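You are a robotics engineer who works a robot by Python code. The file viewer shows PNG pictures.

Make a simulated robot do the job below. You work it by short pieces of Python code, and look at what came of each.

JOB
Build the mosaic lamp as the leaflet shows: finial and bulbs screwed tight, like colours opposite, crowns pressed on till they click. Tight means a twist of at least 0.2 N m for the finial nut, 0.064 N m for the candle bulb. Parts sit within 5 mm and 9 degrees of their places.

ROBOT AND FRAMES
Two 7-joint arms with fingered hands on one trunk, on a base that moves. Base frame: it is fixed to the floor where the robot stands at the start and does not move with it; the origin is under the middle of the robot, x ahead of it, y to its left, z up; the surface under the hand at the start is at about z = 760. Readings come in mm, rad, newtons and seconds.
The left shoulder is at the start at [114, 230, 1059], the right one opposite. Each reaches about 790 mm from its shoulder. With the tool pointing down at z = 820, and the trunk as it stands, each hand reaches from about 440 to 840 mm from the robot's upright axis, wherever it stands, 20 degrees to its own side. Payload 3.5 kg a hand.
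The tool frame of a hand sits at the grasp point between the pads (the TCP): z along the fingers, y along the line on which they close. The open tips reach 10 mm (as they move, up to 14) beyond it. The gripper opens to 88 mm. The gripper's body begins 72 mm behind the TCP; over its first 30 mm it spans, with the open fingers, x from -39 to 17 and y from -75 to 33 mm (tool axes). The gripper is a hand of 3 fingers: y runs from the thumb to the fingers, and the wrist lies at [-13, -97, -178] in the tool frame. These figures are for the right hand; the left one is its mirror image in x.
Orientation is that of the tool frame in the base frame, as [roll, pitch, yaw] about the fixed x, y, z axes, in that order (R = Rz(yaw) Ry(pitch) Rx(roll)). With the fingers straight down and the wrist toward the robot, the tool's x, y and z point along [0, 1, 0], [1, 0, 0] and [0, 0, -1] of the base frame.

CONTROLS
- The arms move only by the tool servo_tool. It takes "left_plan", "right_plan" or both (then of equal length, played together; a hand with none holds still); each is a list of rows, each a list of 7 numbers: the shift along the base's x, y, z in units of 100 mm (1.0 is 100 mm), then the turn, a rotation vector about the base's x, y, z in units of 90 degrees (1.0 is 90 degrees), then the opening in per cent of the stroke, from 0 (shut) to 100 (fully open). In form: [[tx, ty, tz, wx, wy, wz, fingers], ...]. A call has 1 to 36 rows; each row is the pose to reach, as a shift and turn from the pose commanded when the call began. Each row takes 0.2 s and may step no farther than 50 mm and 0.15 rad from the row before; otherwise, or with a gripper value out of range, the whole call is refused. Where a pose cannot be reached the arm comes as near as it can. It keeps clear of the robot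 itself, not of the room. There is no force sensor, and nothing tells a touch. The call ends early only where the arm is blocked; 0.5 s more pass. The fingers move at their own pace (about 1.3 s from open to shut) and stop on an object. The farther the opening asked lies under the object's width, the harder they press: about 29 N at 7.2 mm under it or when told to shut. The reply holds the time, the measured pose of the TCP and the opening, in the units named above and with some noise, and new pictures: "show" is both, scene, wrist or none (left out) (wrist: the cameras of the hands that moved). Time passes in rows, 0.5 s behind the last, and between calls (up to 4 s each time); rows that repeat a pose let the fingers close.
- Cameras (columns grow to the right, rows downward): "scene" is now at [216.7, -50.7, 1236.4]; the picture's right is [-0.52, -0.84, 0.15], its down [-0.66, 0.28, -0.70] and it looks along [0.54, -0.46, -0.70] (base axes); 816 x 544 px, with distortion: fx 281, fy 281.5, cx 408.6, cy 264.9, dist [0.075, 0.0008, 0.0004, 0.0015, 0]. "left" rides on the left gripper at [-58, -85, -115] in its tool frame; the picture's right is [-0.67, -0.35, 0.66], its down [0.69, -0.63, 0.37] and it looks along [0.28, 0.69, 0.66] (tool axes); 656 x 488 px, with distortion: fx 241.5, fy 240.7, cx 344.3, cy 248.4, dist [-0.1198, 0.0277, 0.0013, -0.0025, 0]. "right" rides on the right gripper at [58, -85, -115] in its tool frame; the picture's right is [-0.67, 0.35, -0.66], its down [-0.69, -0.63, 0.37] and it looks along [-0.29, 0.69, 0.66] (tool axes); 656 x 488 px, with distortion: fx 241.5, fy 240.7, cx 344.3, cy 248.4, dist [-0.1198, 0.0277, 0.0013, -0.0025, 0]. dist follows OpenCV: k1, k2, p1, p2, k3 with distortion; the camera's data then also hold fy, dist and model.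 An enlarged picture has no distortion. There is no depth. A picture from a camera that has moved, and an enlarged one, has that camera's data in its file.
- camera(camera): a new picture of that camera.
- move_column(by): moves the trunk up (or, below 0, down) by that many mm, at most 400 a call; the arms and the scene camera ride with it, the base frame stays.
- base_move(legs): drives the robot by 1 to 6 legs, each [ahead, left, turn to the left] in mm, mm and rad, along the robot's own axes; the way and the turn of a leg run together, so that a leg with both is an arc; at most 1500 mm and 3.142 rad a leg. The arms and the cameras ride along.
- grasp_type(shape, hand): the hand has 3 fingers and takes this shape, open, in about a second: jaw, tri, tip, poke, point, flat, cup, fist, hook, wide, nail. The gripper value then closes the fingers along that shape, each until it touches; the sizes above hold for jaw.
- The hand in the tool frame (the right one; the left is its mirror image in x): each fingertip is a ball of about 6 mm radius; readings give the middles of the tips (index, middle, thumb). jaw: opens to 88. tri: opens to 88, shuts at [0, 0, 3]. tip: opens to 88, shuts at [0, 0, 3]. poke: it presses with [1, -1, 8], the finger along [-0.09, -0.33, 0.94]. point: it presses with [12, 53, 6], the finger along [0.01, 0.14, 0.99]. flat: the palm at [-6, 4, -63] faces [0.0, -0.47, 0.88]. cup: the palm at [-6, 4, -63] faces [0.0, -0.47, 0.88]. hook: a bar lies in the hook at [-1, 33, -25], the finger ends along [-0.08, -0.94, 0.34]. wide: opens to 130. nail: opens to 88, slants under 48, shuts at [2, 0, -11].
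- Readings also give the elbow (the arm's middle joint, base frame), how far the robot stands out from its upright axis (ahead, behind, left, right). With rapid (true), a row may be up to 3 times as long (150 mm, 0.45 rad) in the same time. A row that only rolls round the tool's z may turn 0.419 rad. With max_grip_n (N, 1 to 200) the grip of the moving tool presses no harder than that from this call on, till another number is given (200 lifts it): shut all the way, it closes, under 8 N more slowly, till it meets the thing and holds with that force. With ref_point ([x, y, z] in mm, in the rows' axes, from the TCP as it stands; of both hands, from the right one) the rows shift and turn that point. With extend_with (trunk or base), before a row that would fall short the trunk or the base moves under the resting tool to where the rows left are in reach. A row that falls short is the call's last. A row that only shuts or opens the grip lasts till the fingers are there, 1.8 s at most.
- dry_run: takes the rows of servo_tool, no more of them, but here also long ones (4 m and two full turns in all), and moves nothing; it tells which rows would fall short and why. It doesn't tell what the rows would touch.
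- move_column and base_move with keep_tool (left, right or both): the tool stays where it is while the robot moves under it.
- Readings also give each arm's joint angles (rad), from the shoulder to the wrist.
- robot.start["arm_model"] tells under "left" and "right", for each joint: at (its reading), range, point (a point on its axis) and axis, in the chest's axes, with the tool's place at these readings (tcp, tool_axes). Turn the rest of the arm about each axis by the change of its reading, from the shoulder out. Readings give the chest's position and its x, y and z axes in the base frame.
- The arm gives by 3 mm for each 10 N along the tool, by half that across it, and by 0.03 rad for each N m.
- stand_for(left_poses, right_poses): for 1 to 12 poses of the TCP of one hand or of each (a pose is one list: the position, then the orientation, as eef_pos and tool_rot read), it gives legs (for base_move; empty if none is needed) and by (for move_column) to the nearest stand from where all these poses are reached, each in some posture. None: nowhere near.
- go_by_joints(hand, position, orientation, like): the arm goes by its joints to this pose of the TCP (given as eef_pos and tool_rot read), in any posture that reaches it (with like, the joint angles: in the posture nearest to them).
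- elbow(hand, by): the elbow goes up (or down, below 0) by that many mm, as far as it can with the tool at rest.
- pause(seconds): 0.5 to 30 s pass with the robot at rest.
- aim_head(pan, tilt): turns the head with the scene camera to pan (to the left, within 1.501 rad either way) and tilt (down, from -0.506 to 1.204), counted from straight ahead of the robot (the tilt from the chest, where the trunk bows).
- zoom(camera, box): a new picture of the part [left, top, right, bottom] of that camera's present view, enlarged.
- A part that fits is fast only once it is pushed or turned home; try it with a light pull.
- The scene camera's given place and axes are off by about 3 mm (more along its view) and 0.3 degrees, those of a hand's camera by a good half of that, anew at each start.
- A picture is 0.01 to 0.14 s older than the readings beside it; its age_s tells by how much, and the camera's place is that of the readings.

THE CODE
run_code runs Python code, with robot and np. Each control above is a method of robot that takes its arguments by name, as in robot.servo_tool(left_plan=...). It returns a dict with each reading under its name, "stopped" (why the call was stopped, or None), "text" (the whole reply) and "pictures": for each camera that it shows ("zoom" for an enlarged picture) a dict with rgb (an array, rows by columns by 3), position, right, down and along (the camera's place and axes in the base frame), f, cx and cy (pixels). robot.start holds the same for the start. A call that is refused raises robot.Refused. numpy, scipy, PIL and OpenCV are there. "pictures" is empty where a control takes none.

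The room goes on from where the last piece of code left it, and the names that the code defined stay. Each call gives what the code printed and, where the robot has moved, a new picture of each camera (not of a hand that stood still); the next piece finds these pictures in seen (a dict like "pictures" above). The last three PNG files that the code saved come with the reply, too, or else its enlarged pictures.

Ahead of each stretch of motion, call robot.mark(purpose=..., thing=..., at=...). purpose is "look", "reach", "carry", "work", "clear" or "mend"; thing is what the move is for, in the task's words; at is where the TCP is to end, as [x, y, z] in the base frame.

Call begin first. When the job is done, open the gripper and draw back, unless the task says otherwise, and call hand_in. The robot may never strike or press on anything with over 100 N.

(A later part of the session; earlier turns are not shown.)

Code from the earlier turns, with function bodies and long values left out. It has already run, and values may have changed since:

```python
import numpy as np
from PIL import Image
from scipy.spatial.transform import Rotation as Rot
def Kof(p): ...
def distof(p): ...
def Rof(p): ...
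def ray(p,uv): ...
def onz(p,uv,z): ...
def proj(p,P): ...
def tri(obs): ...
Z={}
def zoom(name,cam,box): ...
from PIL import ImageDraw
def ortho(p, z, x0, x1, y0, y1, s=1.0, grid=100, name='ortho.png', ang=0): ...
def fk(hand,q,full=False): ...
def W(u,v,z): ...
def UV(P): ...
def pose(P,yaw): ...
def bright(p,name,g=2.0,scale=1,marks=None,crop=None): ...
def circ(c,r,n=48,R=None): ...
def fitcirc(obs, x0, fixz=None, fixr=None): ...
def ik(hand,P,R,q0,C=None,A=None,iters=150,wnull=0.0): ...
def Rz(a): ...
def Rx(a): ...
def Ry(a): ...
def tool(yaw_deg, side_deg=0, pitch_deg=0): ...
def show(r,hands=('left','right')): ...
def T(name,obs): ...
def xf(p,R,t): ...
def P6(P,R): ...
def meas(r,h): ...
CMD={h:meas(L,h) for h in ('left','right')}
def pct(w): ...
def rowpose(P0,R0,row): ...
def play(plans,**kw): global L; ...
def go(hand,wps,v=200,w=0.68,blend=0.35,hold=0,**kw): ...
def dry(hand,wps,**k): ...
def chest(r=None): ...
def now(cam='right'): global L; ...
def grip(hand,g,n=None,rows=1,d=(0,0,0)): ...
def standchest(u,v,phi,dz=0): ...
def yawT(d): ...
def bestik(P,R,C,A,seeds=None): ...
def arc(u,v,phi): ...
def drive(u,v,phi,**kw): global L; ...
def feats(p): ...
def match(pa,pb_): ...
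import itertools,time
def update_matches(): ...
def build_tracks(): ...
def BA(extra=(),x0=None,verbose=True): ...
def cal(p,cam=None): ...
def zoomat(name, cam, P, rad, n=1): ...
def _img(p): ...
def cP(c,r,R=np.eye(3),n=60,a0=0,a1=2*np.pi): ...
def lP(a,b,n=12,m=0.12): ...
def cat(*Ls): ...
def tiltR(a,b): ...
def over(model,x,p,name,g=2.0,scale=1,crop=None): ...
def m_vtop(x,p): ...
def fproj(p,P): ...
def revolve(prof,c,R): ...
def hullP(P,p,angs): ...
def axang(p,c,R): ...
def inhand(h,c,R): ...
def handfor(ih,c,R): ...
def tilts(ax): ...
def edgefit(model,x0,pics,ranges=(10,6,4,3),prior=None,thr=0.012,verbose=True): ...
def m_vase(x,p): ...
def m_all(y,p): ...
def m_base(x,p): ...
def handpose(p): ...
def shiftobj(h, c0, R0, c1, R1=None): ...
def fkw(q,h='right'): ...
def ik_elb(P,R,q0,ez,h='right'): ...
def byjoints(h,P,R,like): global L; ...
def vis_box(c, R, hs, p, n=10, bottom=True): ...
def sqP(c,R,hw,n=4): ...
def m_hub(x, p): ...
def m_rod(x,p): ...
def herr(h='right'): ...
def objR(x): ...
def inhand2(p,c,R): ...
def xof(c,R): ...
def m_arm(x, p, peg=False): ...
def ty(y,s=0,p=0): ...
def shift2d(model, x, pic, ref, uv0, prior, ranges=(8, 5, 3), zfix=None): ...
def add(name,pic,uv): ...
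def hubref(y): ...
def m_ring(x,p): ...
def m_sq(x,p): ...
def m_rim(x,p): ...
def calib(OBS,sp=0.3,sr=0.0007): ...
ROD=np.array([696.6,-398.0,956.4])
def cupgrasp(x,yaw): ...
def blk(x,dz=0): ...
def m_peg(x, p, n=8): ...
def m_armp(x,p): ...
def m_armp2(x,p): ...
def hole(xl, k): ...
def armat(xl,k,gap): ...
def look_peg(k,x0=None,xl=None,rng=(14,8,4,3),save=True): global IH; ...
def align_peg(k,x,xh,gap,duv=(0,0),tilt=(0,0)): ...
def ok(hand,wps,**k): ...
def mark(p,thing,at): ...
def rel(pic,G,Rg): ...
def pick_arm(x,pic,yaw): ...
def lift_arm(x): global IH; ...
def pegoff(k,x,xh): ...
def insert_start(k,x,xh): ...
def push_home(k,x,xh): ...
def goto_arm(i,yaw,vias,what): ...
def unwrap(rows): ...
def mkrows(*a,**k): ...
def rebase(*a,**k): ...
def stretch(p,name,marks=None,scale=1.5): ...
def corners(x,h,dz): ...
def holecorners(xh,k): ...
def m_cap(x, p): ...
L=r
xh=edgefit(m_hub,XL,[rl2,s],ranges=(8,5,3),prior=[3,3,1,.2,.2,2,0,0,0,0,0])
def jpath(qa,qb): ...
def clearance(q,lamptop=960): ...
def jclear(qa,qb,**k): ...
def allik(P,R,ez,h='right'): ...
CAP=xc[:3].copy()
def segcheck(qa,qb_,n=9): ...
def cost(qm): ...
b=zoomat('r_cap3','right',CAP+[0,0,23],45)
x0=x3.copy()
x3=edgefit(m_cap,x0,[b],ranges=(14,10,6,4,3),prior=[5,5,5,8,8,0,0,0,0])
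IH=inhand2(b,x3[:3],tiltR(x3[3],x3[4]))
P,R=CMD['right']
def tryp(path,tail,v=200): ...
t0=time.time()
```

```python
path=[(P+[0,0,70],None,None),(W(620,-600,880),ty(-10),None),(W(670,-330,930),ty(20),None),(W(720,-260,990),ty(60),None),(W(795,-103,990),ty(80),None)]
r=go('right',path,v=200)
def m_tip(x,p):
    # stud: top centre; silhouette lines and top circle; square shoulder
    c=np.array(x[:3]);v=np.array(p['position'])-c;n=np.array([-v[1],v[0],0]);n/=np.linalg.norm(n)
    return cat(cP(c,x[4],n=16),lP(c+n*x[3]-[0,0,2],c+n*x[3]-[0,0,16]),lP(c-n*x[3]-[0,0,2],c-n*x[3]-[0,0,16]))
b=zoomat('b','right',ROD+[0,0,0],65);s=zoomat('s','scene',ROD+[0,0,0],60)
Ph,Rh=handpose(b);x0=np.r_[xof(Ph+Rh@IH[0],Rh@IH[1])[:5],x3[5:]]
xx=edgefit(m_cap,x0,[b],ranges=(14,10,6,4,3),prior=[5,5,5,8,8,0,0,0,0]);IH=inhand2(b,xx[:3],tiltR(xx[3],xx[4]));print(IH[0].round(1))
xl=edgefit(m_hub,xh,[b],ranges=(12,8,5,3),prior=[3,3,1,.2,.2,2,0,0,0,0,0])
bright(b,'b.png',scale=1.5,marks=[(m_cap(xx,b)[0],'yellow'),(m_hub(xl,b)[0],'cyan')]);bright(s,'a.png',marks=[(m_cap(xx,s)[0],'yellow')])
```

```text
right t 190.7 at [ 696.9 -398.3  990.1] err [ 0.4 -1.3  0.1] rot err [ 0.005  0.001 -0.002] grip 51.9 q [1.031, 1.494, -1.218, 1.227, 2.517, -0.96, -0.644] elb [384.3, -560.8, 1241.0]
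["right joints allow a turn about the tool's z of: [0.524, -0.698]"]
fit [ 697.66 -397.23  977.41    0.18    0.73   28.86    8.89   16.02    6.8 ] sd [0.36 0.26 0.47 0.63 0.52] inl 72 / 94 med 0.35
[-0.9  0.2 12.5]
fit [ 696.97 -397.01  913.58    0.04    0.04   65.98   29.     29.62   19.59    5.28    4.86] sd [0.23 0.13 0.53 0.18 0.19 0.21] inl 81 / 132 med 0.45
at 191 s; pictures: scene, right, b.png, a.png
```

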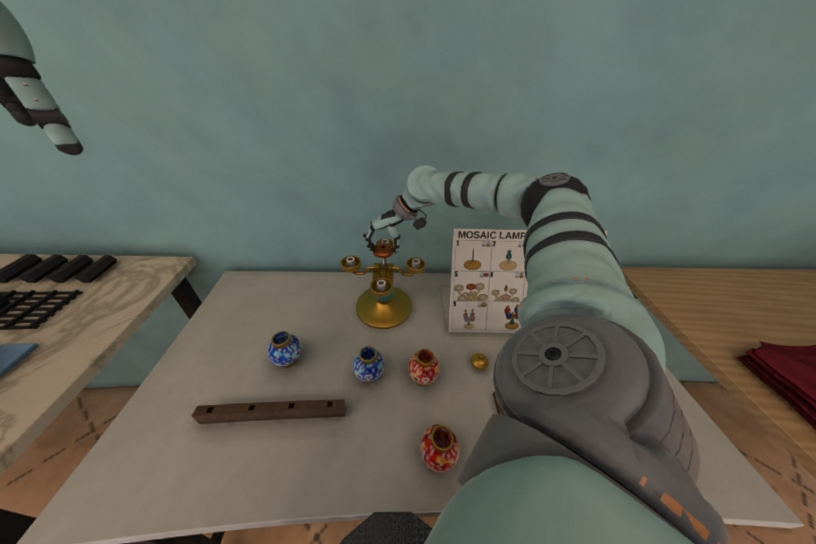

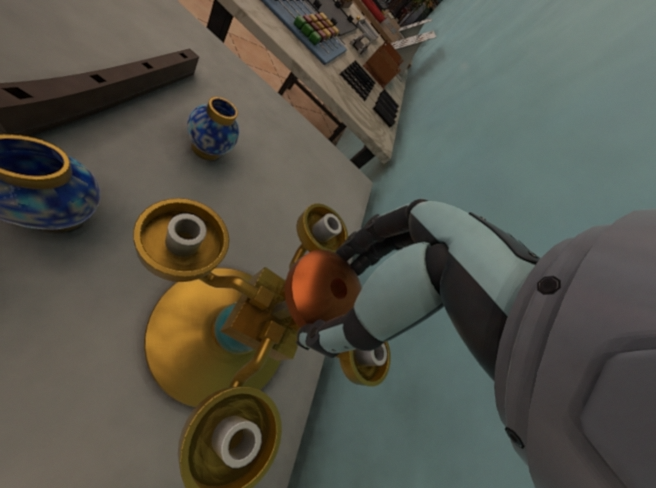

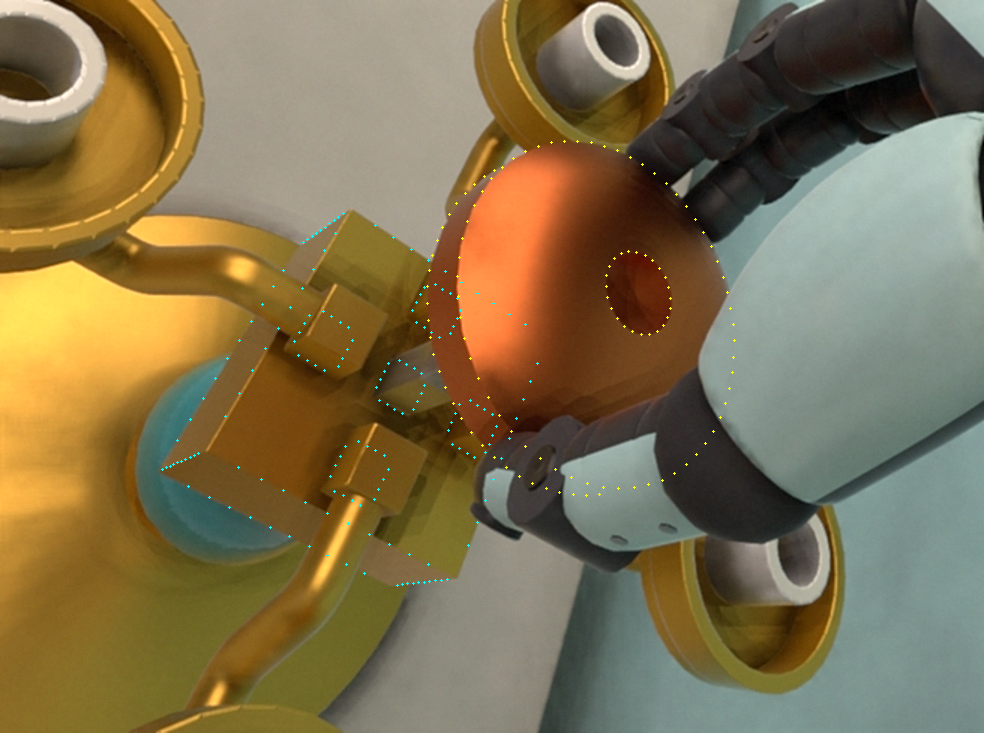

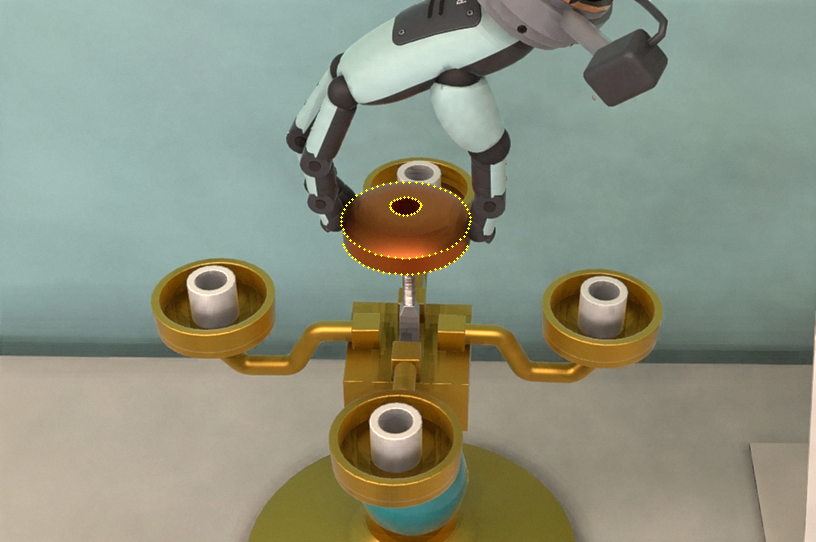

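```python
P,R=CMD['right'];d=np.r_[(xl[:2]-xx[:2]),0]
wp=[(P+d-[0,0,15],None,None,60),(P+d-[0,0,38],None,None,40),(P+d-[0,0,50.5],None,None,18)]
if ok('right',wp): r=go('right',wp)
b=zoomat('b','right',ROD+[0,0,-22],60);s=zoomat('s','scene',ROD+[0,0,-20],60)
Ph,Rh=handpose(b);x0=np.r_[xof(Ph+Rh@IH[0],Rh@IH[1])[:5],x3[5:]]
xx=edgefit(m_cap,x0,[b],ranges=(14,10,6,4,3),prior=[5,5,5,8,8,0,0,0,0])
xs=edgefit(m_cap,np.r_[696.6,-397,926.5,0,0,x3[5:]],[s],ranges=(8,4,3),prior=[.3,.3,5,3,3,0,0,0,0])
bright(b,'b.png',scale=1.5,marks=[(m_cap(xx,b)[0],'yellow')]);bright(s,'a.png',marks=[(m_cap(xs,s)[0],'yellow')])
```

```text
right t 193.4 at [ 696.  -395.6  938.1] err [ 0.2  1.2 -1.4] rot err [ 0.003 -0.003 -0.003] grip 51.9 q [0.934, 1.417, -1.194, 1.175, 2.505, -0.878, -0.74] elb [389.1, -550.8, 1212.1]
["right joints allow a turn about the tool's z of: [0.349, -0.698]"]
fit [ 695.8  -397.64  926.04    0.05    0.71   28.86    8.89   16.02    6.8 ] sd [0.38 0.26 0.5  0.57 0.54] inl 73 / 89 med 0.26
fit [ 696.61 -397.01  926.82   -0.08    0.32   28.86    8.89   16.02    6.8 ] sd [0.29 0.2  0.31 0.63 0.49] inl 97 / 114 med 0.25
at 193 s; pictures: scene, right, b.png, a.png
```

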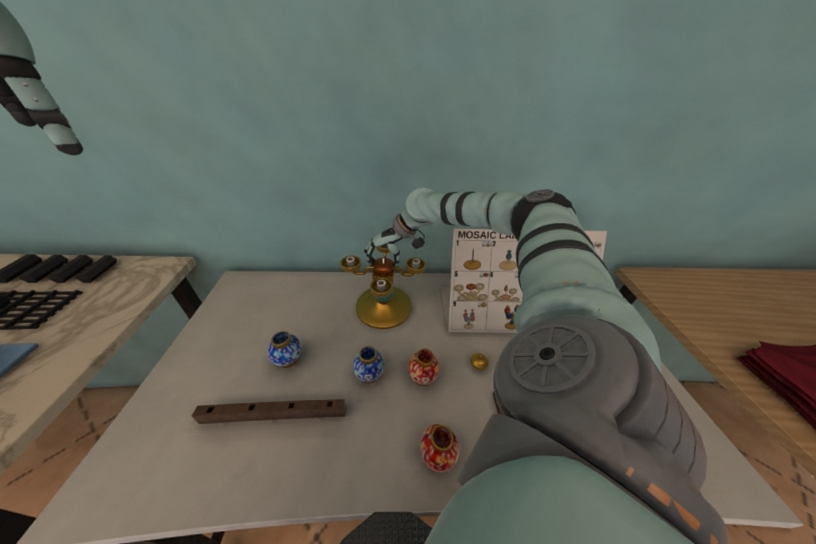

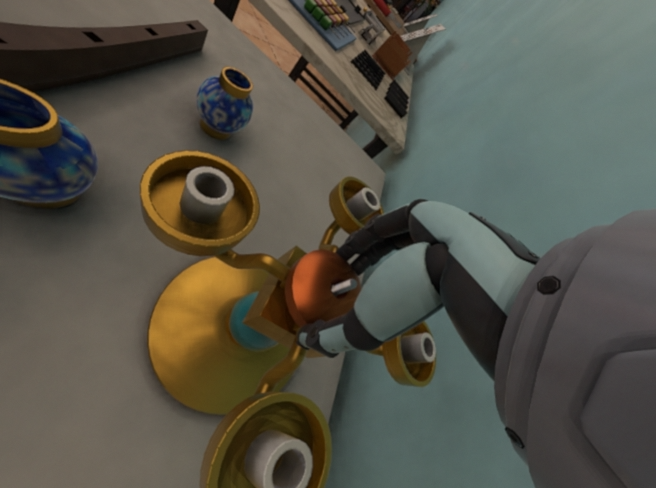

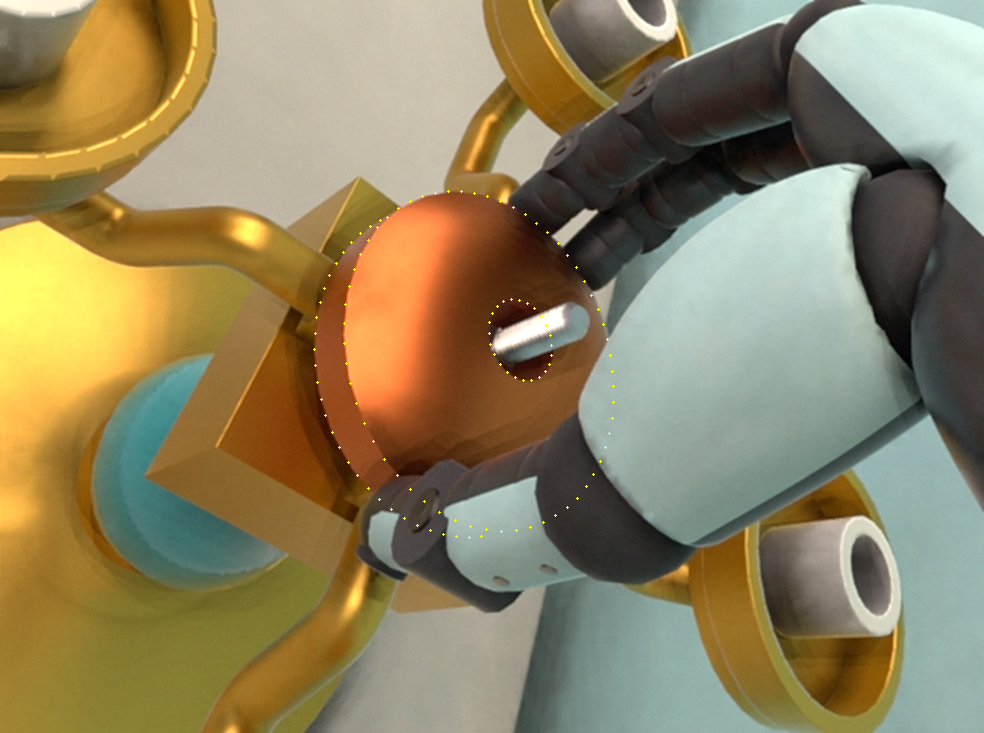

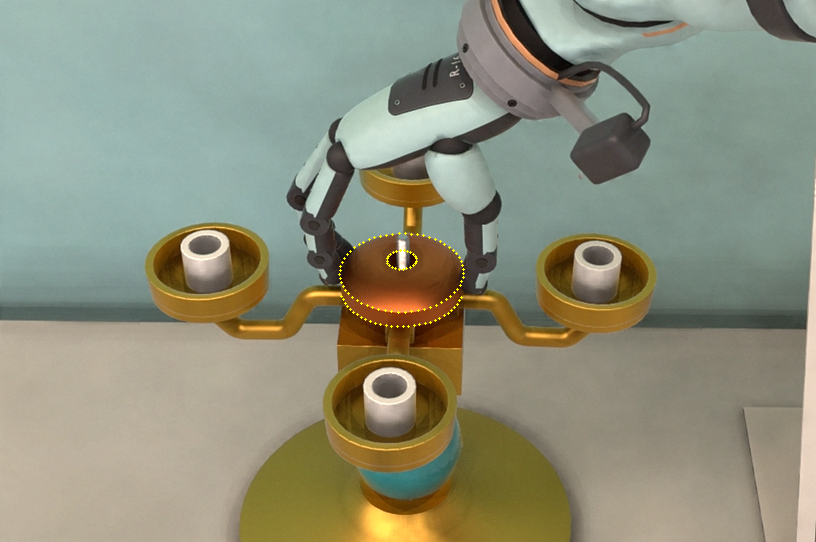

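```python
P,R=CMD['right']
mark('clear','cap',P+[0,0,50])
r=grip('right',76,n=20)
r=go('right',[(P+[0,0,50],None,None,120)])
r=robot.elbow(hand='right',by=-float(L['right_elbow'][2]-1100));L=r;show(r,('right',))
def silP(c,R,r0,z0,r1,z1,p,n=8):
    out=[];o=R.T@(np.array(p['position'])-c);rho=np.hypot(o[0],o[1]);az=np.arctan2(o[1],o[0]);k=(r1-r0)/(z1-z0)
    t=np.arccos(np.clip((r0-k*(z0-o[2]))/rho,-1,1))
    for s_ in (-1,1):
        e=np.array([np.cos(az+s_*t),np.sin(az+s_*t),0]);out.append(lP(c+R@(e*r0+[0,0,z0]),c+R@(e*r1+[0,0,z1]),n))
    return cat(*out)
def near(c,R,r,z,p,n=24,half=1.4):
    o=R.T@(np.array(p['position'])-c);az=np.arctan2(o[1],o[0]);return cP(c+R@[0,0,z],r,R,n,az-half,az+half)
def m_fin(x,p):
    # base centre, tilts, 5 R, 6 h, 7 spear r, 8 spear z, 9 tip z
    R=tiltR(x[3],x[4]);c=np.array(x[:3])
    return cat(near(c,R,x[5],0,p),near(c,R,x[5],x[6],p,36,2.1),silP(c,R,x[5],0,x[5],x[6],p),near(c,R,x[7],x[8],p,24,1.7),silP(c,R,x[7],x[8],0.8,x[9],p))
xf_=edgefit(m_fin,[367.9,-804.8,758,0,0,12,17,8.5,31,46.5],[Z['r_fin3'],Z['r_fin4']],ranges=(16,10,6,4,3),prior=[2,2,2,0,0,3,5,3,5,2])
over(m_fin,xf_,Z['r_fin4'],'a.png');over(m_fin,xf_,Z['r_fin3'],'b.png')
```

```text
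right t 194.7 at [ 695.5 -396.8  938.6] err [-0.3 -0.  -0.9] rot err [ 0.003 -0.003 -0.003] grip 67.6 q [0.932, 1.419, -1.192, 1.176, 2.506, -0.876, -0.742] elb [390.1, -551.1, 1215.9]
["right joints allow a turn about the tool's z of: [0.349, -0.698]"]
right t 195.9 at [ 697.3 -395.5  989.2] err [ 1.5  1.3 -0.3] rot err [ 0.002 -0.005 -0.003] grip 67.6 q [1.007, 1.491, -1.176, 1.232, 2.491, -0.965, -0.627] elb [380.7, -562.0, 1240.1]
["right joints allow a turn about the tool's z of: [0.524, -0.698]"]
right [696.6, -396.6, 988.6] [3.138, 0.0, 2.575] grip 67.6 q [0.552, 1.012, 0.068, 1.211, 1.847, -1.674, -0.236] elb [375.8, -527.9, 1099.7]
t 197.6 chest [13.6, -161.7, 1220.7] [0.9115, 0.4051, -0.0711] rob [20.6, -160.3, 0.417] travel [-295.0, 159.0]
fit [ 368.29 -804.92  758.1     0.      0.     12.69   18.65    9.11   32.14   46.28] sd [0.24 0.04 0.42 0.06 0.24 0.08 0.27 0.35] inl 111 / 216 med 0.96
at 198 s; pictures: scene, right, a.png, b.png
```

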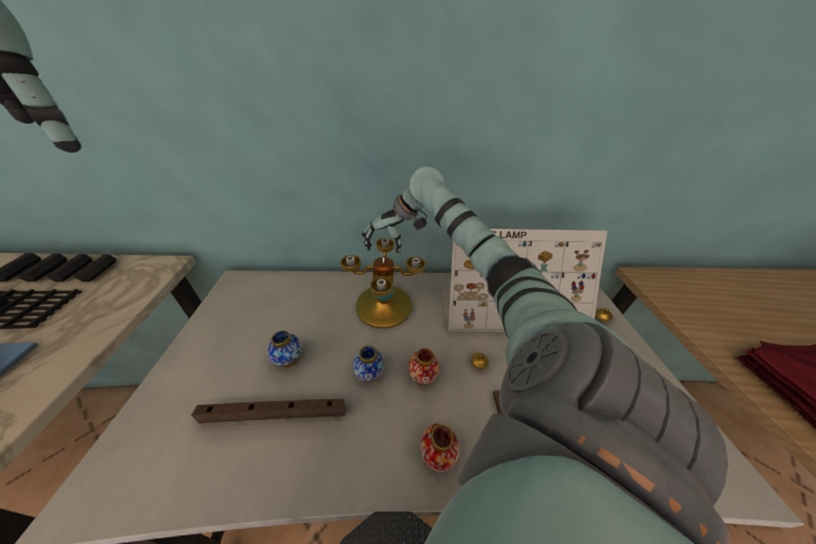

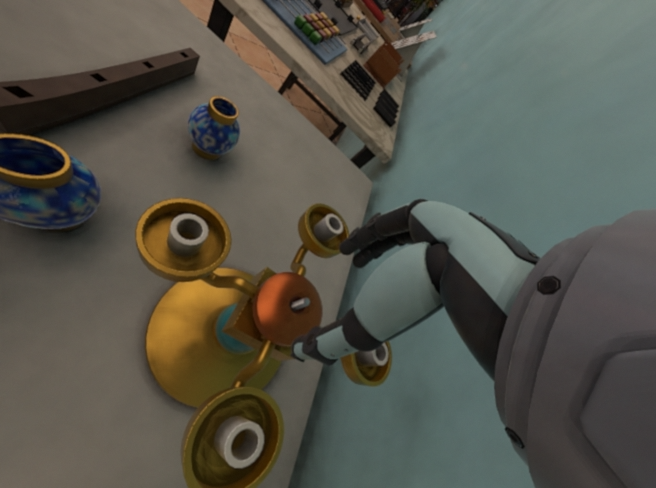

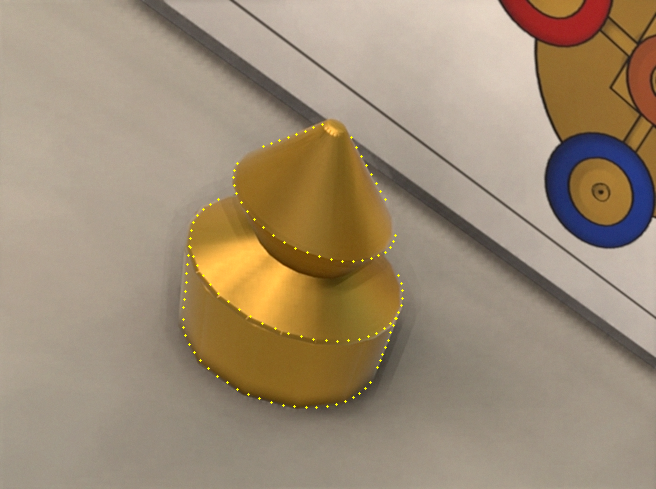

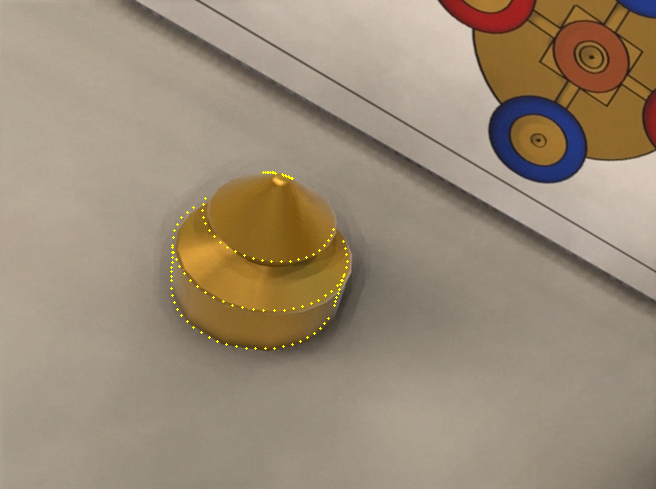

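```python
import inspect
ps=cal(robot.camera(camera='scene')['pictures']['scene'],'scene');pr=cal(robot.camera(camera='right')['pictures']['right'],'right')
bright(ps,'a.png',1.5,1.5);bright(pr,'b.png',1.5,1.5)
```

```text
at 198 s; pictures: a.png, b.png
```

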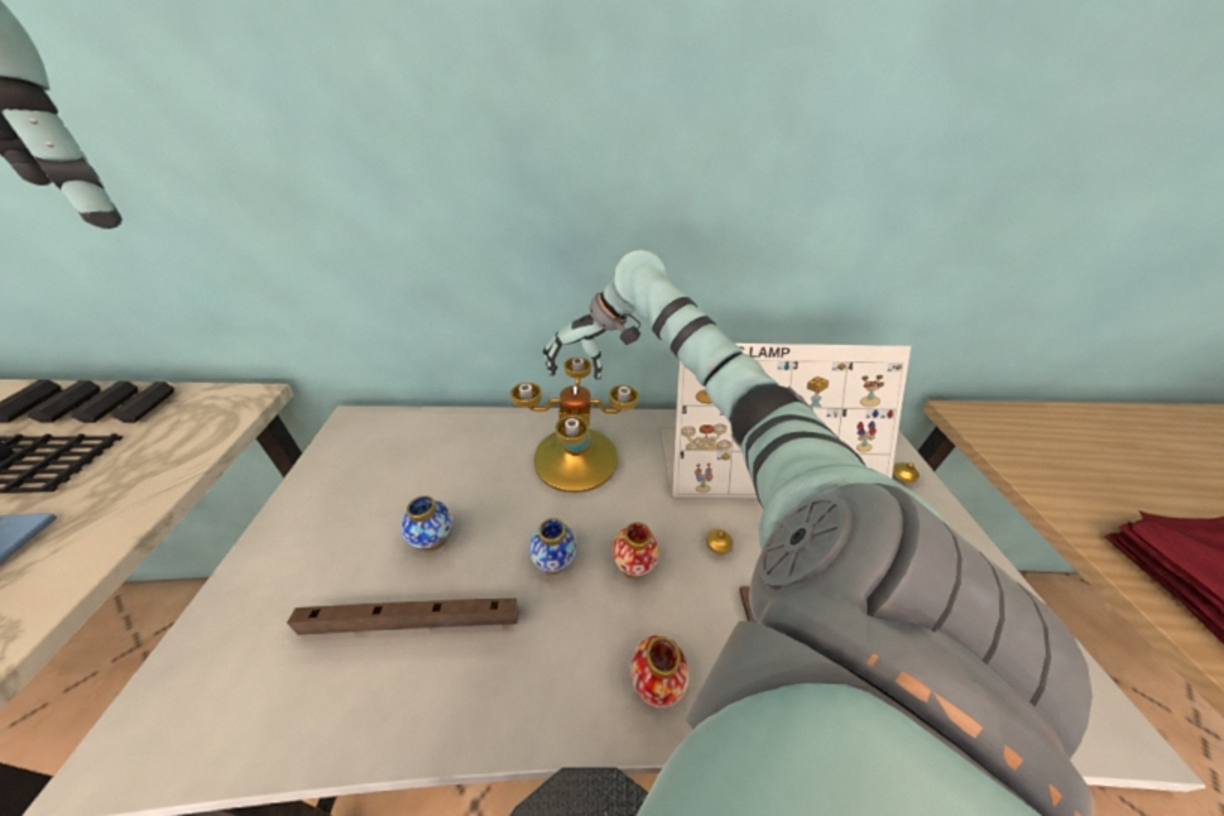

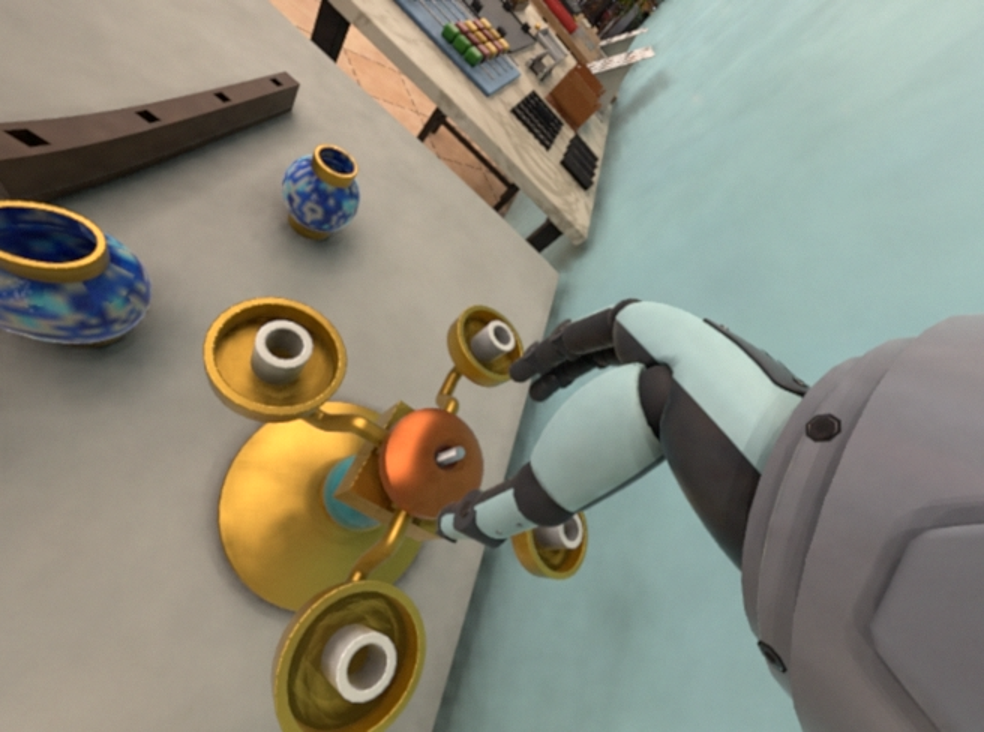

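```python
print([k for k in Z])
def sheet(keys,name,g=1.6,cols=2,w=700):
    ims=[]
    for k in keys:
        p=Z[k] if isinstance(k,str) else k
        im=np.clip(255*(p['rgb'].astype(float)/255*g)**0.9,0,255).astype(np.uint8);I=Image.fromarray(im);I=I.resize((w,int(I.height*w/I.width)),Image.BICUBIC)
        ImageDraw.Draw(I).text((4,4),k if isinstance(k,str) else '',fill='red');ims.append(I)
    h=max(i.height for i in ims);S=Image.new('RGB',(w*cols,h*((len(ims)+cols-1)//cols)))
    for i,I in enumerate(ims): S.paste(I,((i%cols)*w,(i//cols)*h))
    S.save(name)
sheet([k for k in Z if 'fin' in k][:6],'a.png');sheet(['s1_bulb','r_bulb4','r_cr3','r_cr4'],'b.png')
```

```text
['r_vase', 'r_rod', 'l_rod', 's_rod', 's_vase', 's_r', 'd_vase', 'd_arm', 'r_arm', 'r_rodtop', 'l_rodtop', 'leaf1', 'r_leaf', 's1_hub', 'r1_hub', 'l1_base', 's1_bulb', 's1_bel', 'r1_bel', 's1_vase', 'r2_vase', 's2_vase', 't', 't2', 'a', 'b', 'r_base', 's_base', 'r_rodc', 'r_hub3', 'r_fin3', 'r_cr3', 'r_cr4', 's_lamp4', 'r_fin4', 'r_cr3b', 'r_hub4', 'r_hub5', 's_arm34', 's_arm12', 'l_arm34', 'r_hubL', 's_hubL', 'r_arm3', 'r_arm4', 's_hubL2', 'r_peg', 'r_peg2', 'b2', 's', 'r_red2', 'r_red2b', 'b3', 'r_red1', 'r_blue2', 'r_red2c', 's_lamp5', 'r_lamp5', 'r_lamp5b', 'r_red1b', 'r_cap', 'r_bulb4', 'r_cr4b', 'r_cap2', 'r_cap3']
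at 198 s; pictures: a.png, b.png
```

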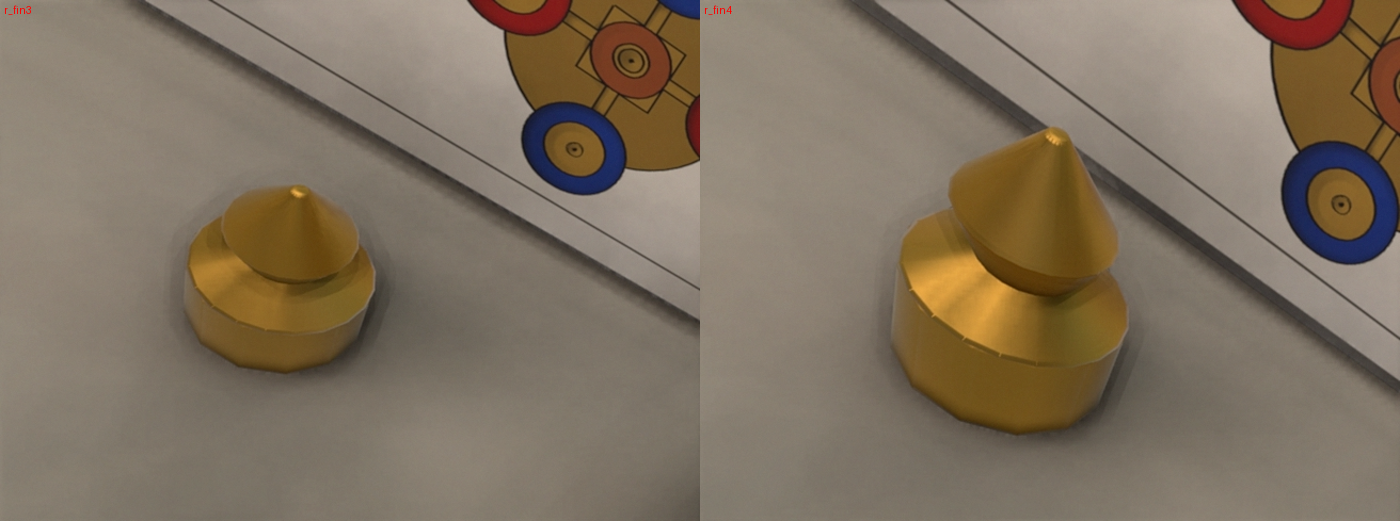

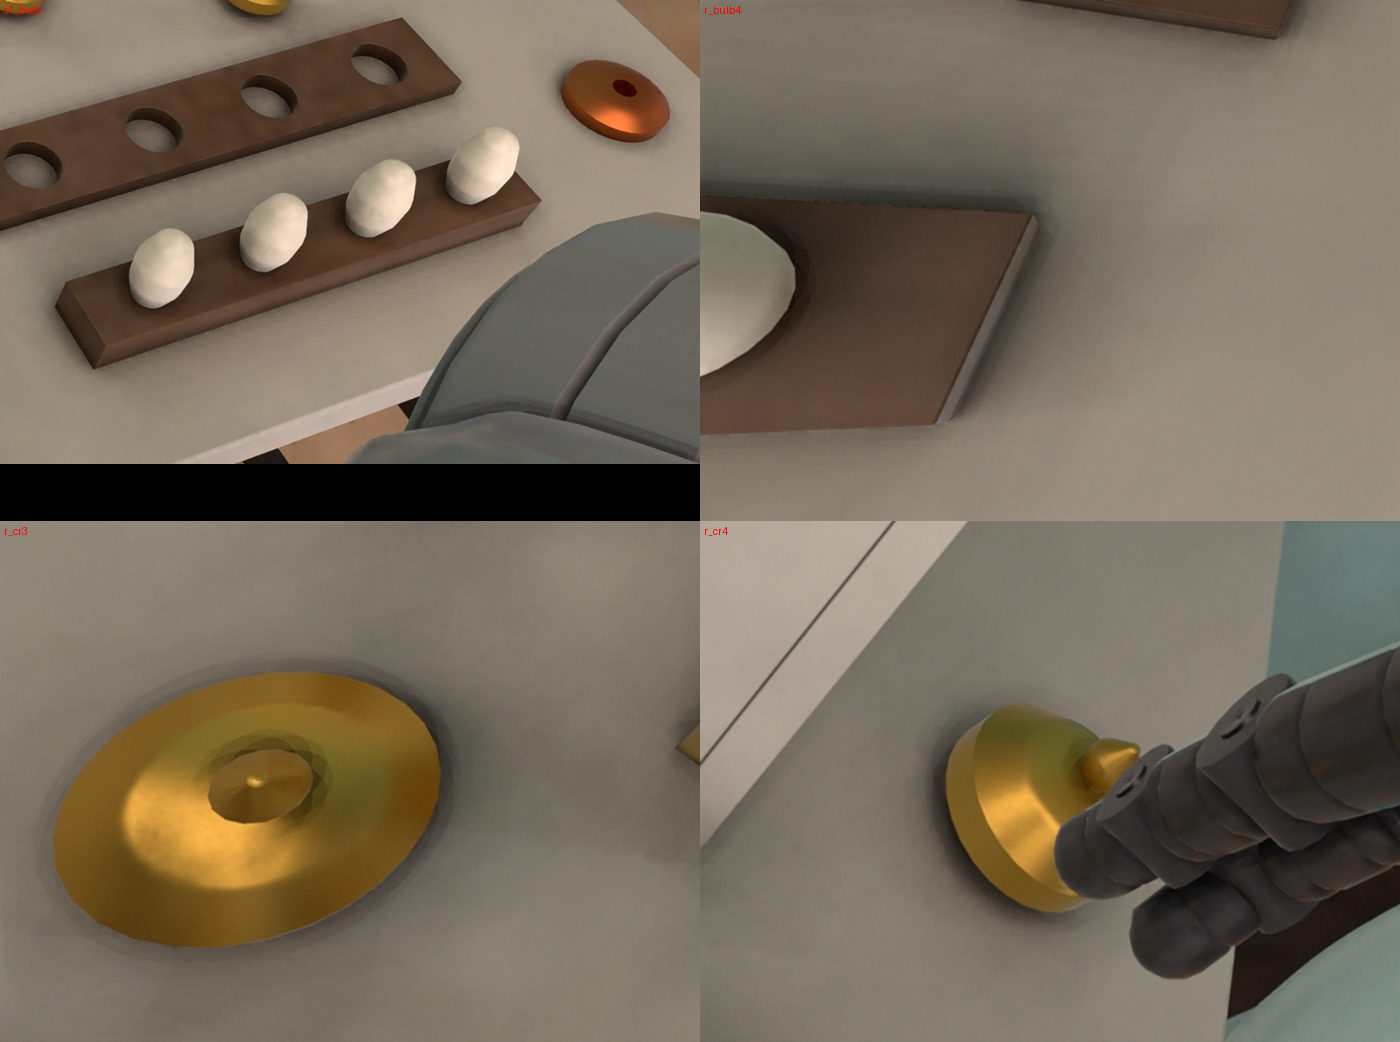

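```python
FIN=np.array(xf_[:3]);Rg=ty(-60)
Gf=FIN+[0,0,13.0]+1.5*Rg[:,0]
path=[(W(720,-200,1002),ty(45),65),(W(635,-440,930),ty(-20),52),(W(636,-590,850),ty(-58),51),(Gf+[0,0,52],Rg,51,120)]
print(tryp(path,[(Gf,Rg)]))
r=dry('right',path)
```

```text
(21, 22, 'every row is in reach')
21 rows: every row is in reach
right fingertips at the last pose, as now bent (base frame): [[380.0, -843.0, 819.0], [366.0, -845.0, 820.0], [365.0, -765.0, 820.0]]
at 198 s; pictures: scene
```

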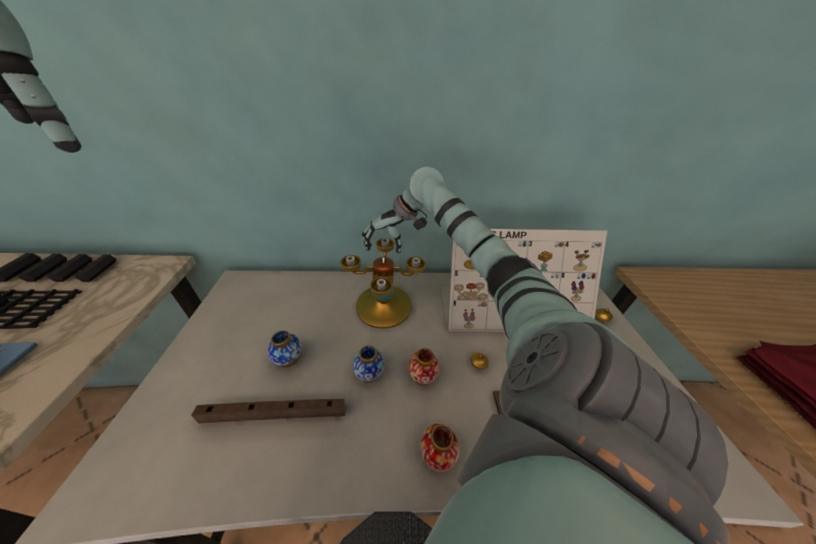

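```python
mark('reach','finial',Gf)
r=go('right',path,v=220)
p=zoomat('r_fin5','right',FIN+[0,0,22],45)
x=edgefit(m_fin,xf_,[p],ranges=(20,12,6,4),prior=[5,5,0.5,0,0,0,0,0,0,0])
over(m_fin,x,p,'a.png',1.6);print(herr()[0])
pr=cal(robot.camera(camera='right')['pictures']['right'],'right');bright(pr,'b.png',1.6,1.5)
```

```text
right t 202.3 at [ 368.5 -804.6  821.7] err [-1.3  0.1 -1.4] rot err [0.004 0.004 0.001] grip 45.3 q [-0.513, 0.59, 0.822, 1.58, 0.7, -1.538, 1.59] elb [82.6, -585.6, 1017.7]
["right joints allow a turn about the tool's z of: [1.745, -2.269]"]
fit [ 367.06 -805.2   757.68    0.      0.     12.69   18.65    9.11   32.14   46.28] sd [0.13 0.22 0.38] inl 72 / 115 med 0.84
[ 0.2962035   0.36800719 -1.45883128]
at 202 s; pictures: scene, right, a.png, b.png
```

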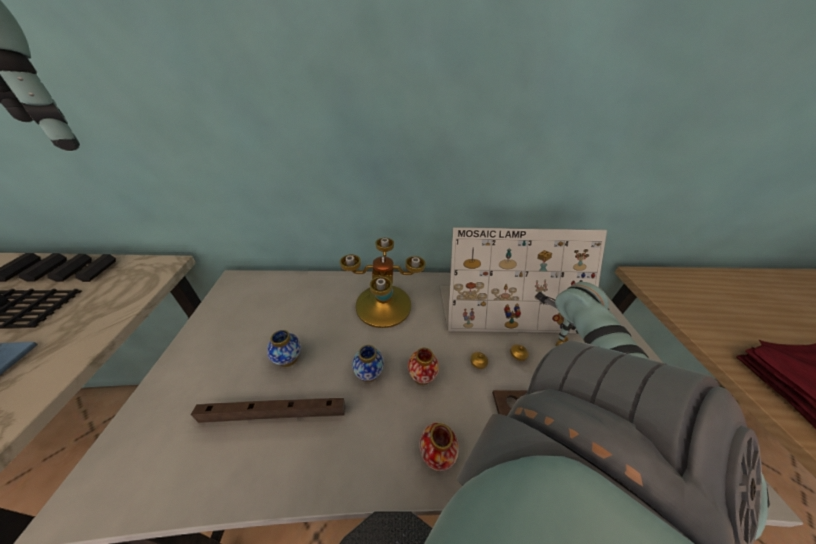

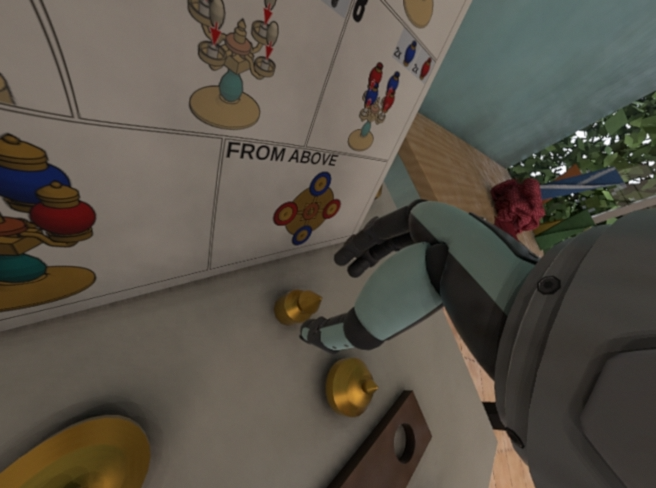

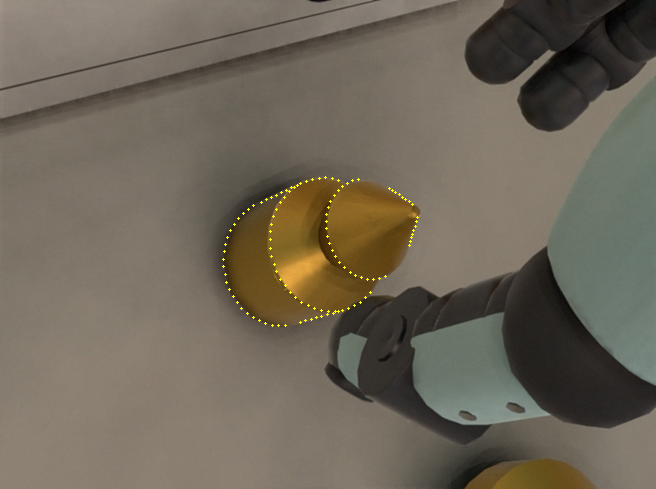

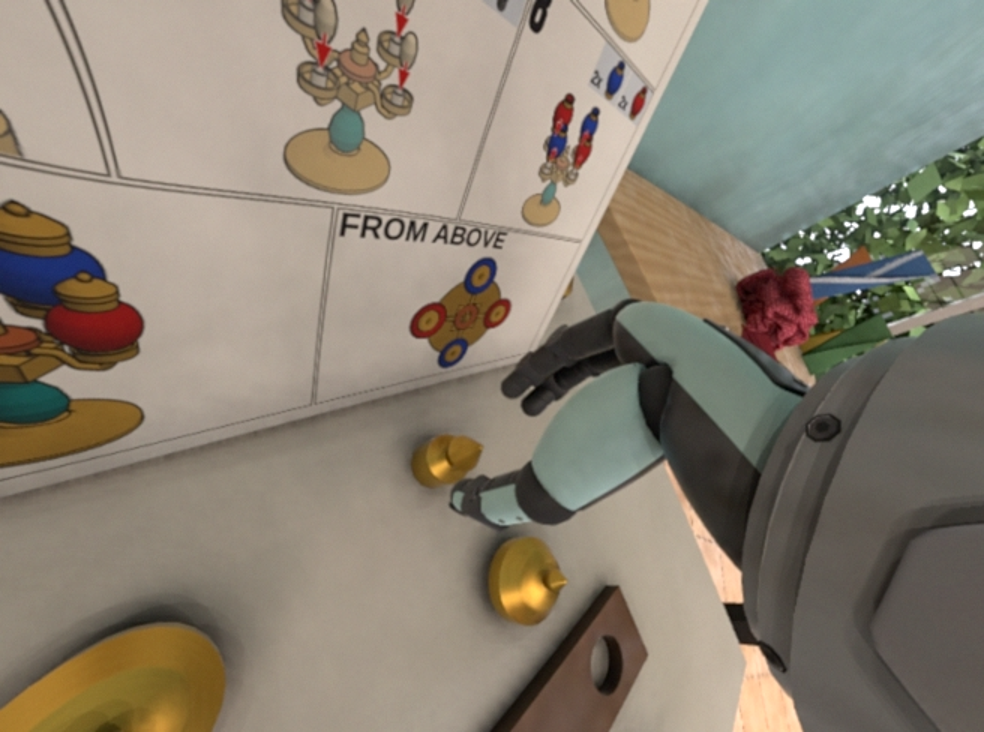

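```python
zoomat('r_cr3c','right',W(567,-623,778),45);zoomat('s_lamp6','scene',[696.5,-397.1,930],130);zoomat('s_cr12','scene',W(611,-424,778),90)
pf=Z['r_fin5'];Gc,Rc=rel(pf,np.array([x[0],x[1],758.0+12.6])+1.5*Rg[:,0],Rg);print(Gc,Gf)
r=go('right',[(Gc+[0,0,20],Rc,45),(Gc,Rc,42,70)],v=120)
p=zoomat('t','right',FIN+[0,0,18],45);x1=edgefit(m_fin,x,[p],ranges=(20,12,6,4),prior=[5,5,0.5,0,0,0,0,0,0,0]);print(inhand2(p,x1[:3],np.eye(3))[0], r['right_fingertips'] if 'right_fingertips' in r else [k for k in r])
sheet(['t','r_cr3c','s_lamp6','s_cr12'],'a.png')
```

```text
[ 368.24859131 -805.36880074  772.05883128] [ 369.77895455 -804.7214037   771.09573268]
right t 203.7 at [ 369.1 -805.7  771.1] err [ 0.9 -0.3 -1. ] rot err [-0.003  0.001  0.004] grip 36.9 q [-0.468, 0.56, 0.747, 1.442, 0.557, -1.347, 1.567] elb [91.2, -573.5, 1003.5]
["right joints allow a turn about the tool's z of: [1.571, -0.873]"]
fit [ 366.15 -806.43  757.45    0.      0.     12.69   18.65    9.11   32.14   46.28] sd [0.15 0.31 0.37] inl 47 / 99 med 1.11
[-2.69722755  0.54081498 13.44378179] [[3.9, 25.1, 2.7], [-8.5, 23.6, 3.8], [-0.1, -24.6, 1.4]]
at 204 s; pictures: scene, right, a.png
```

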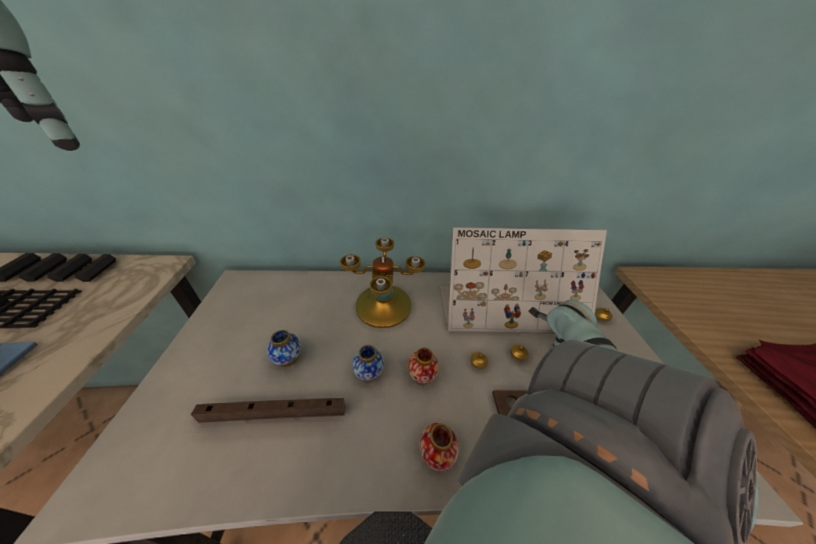

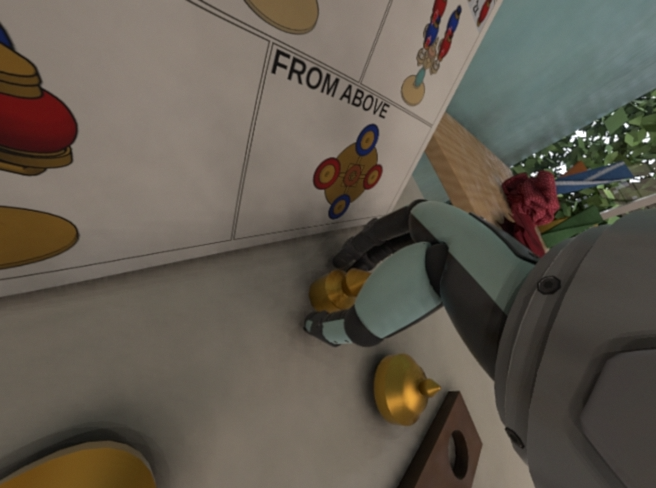

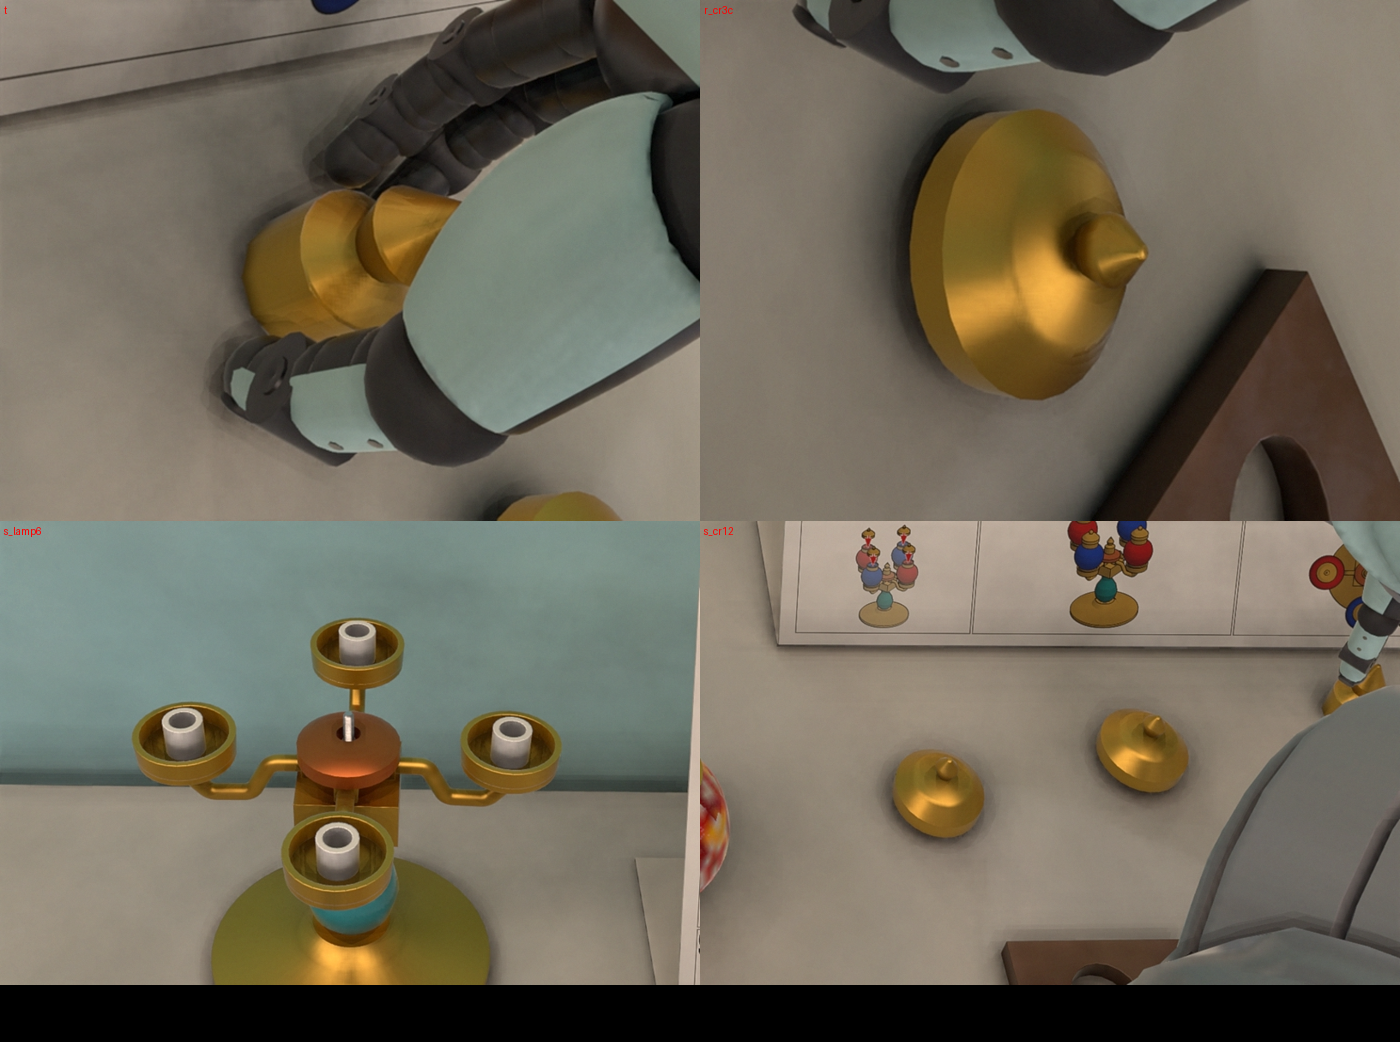

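```python
r=grip('right',0,n=10,rows=3);print(r['right_fingertips'])
p=zoomat('t','right',FIN+[0,0,18],35);x1=edgefit(m_fin,[*x1[:3],0,0,*x1[5:]],[p],ranges=(20,12,6,4),prior=[5,5,0.5,3,3,0,0,0,0,0]);print(inhand2(p,x1[:3],tiltR(*x1[3:5])))
over(m_fin,x1,p,'a.png',1.8)
Rp=ty(85);HOV=np.array([696.5,-397.1,985.0])
path=[(CMD['right'][0]+[0,0,60],None,None,150),(W(630,-470,930),ty(-25),None),(W(700,-230,1005),ty(45),None),(HOV+[0,0,12],ty(83),None),(HOV,Rp,None,80)]
print(tryp(path,[(HOV-[0,0,30],Rp),(HOV-[0,0,30],ty(20)),(HOV-[0,0,30],ty(-50))]))
```

```text
right t 205.3 at [ 369.1 -805.8  771.3] err [ 0.9 -0.4 -0.8] rot err [-0.005  0.001  0.004] grip 17.2 q [-0.469, 0.56, 0.747, 1.443, 0.557, -1.349, 1.569] elb [91.2, -574.6, 1003.8]
["right joints allow a turn about the tool's z of: [1.571, -0.873]"]
[[4.9, 14.3, 3.8], [-9.1, 12.5, 3.5], [-0.1, -16.4, 2.3]]
fit [ 367.01 -806.88  757.38   -0.     -0.99   12.69   18.65    9.11   32.14   46.28] sd [0.16 0.27 0.37 0.37 0.28] inl 45 / 86 med 0.9
(array([-1.89727833,  1.06511371, 13.75904405]), array([[ 0.99056153,  0.13641258, -0.01339643],
       [ 0.13648441, -0.99063155,  0.00459817],
       [-0.01264368, -0.00638318, -0.99989969]]))
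(23, 26, 'every row is in reach')
at 205 s; pictures: scene, right, a.png
```

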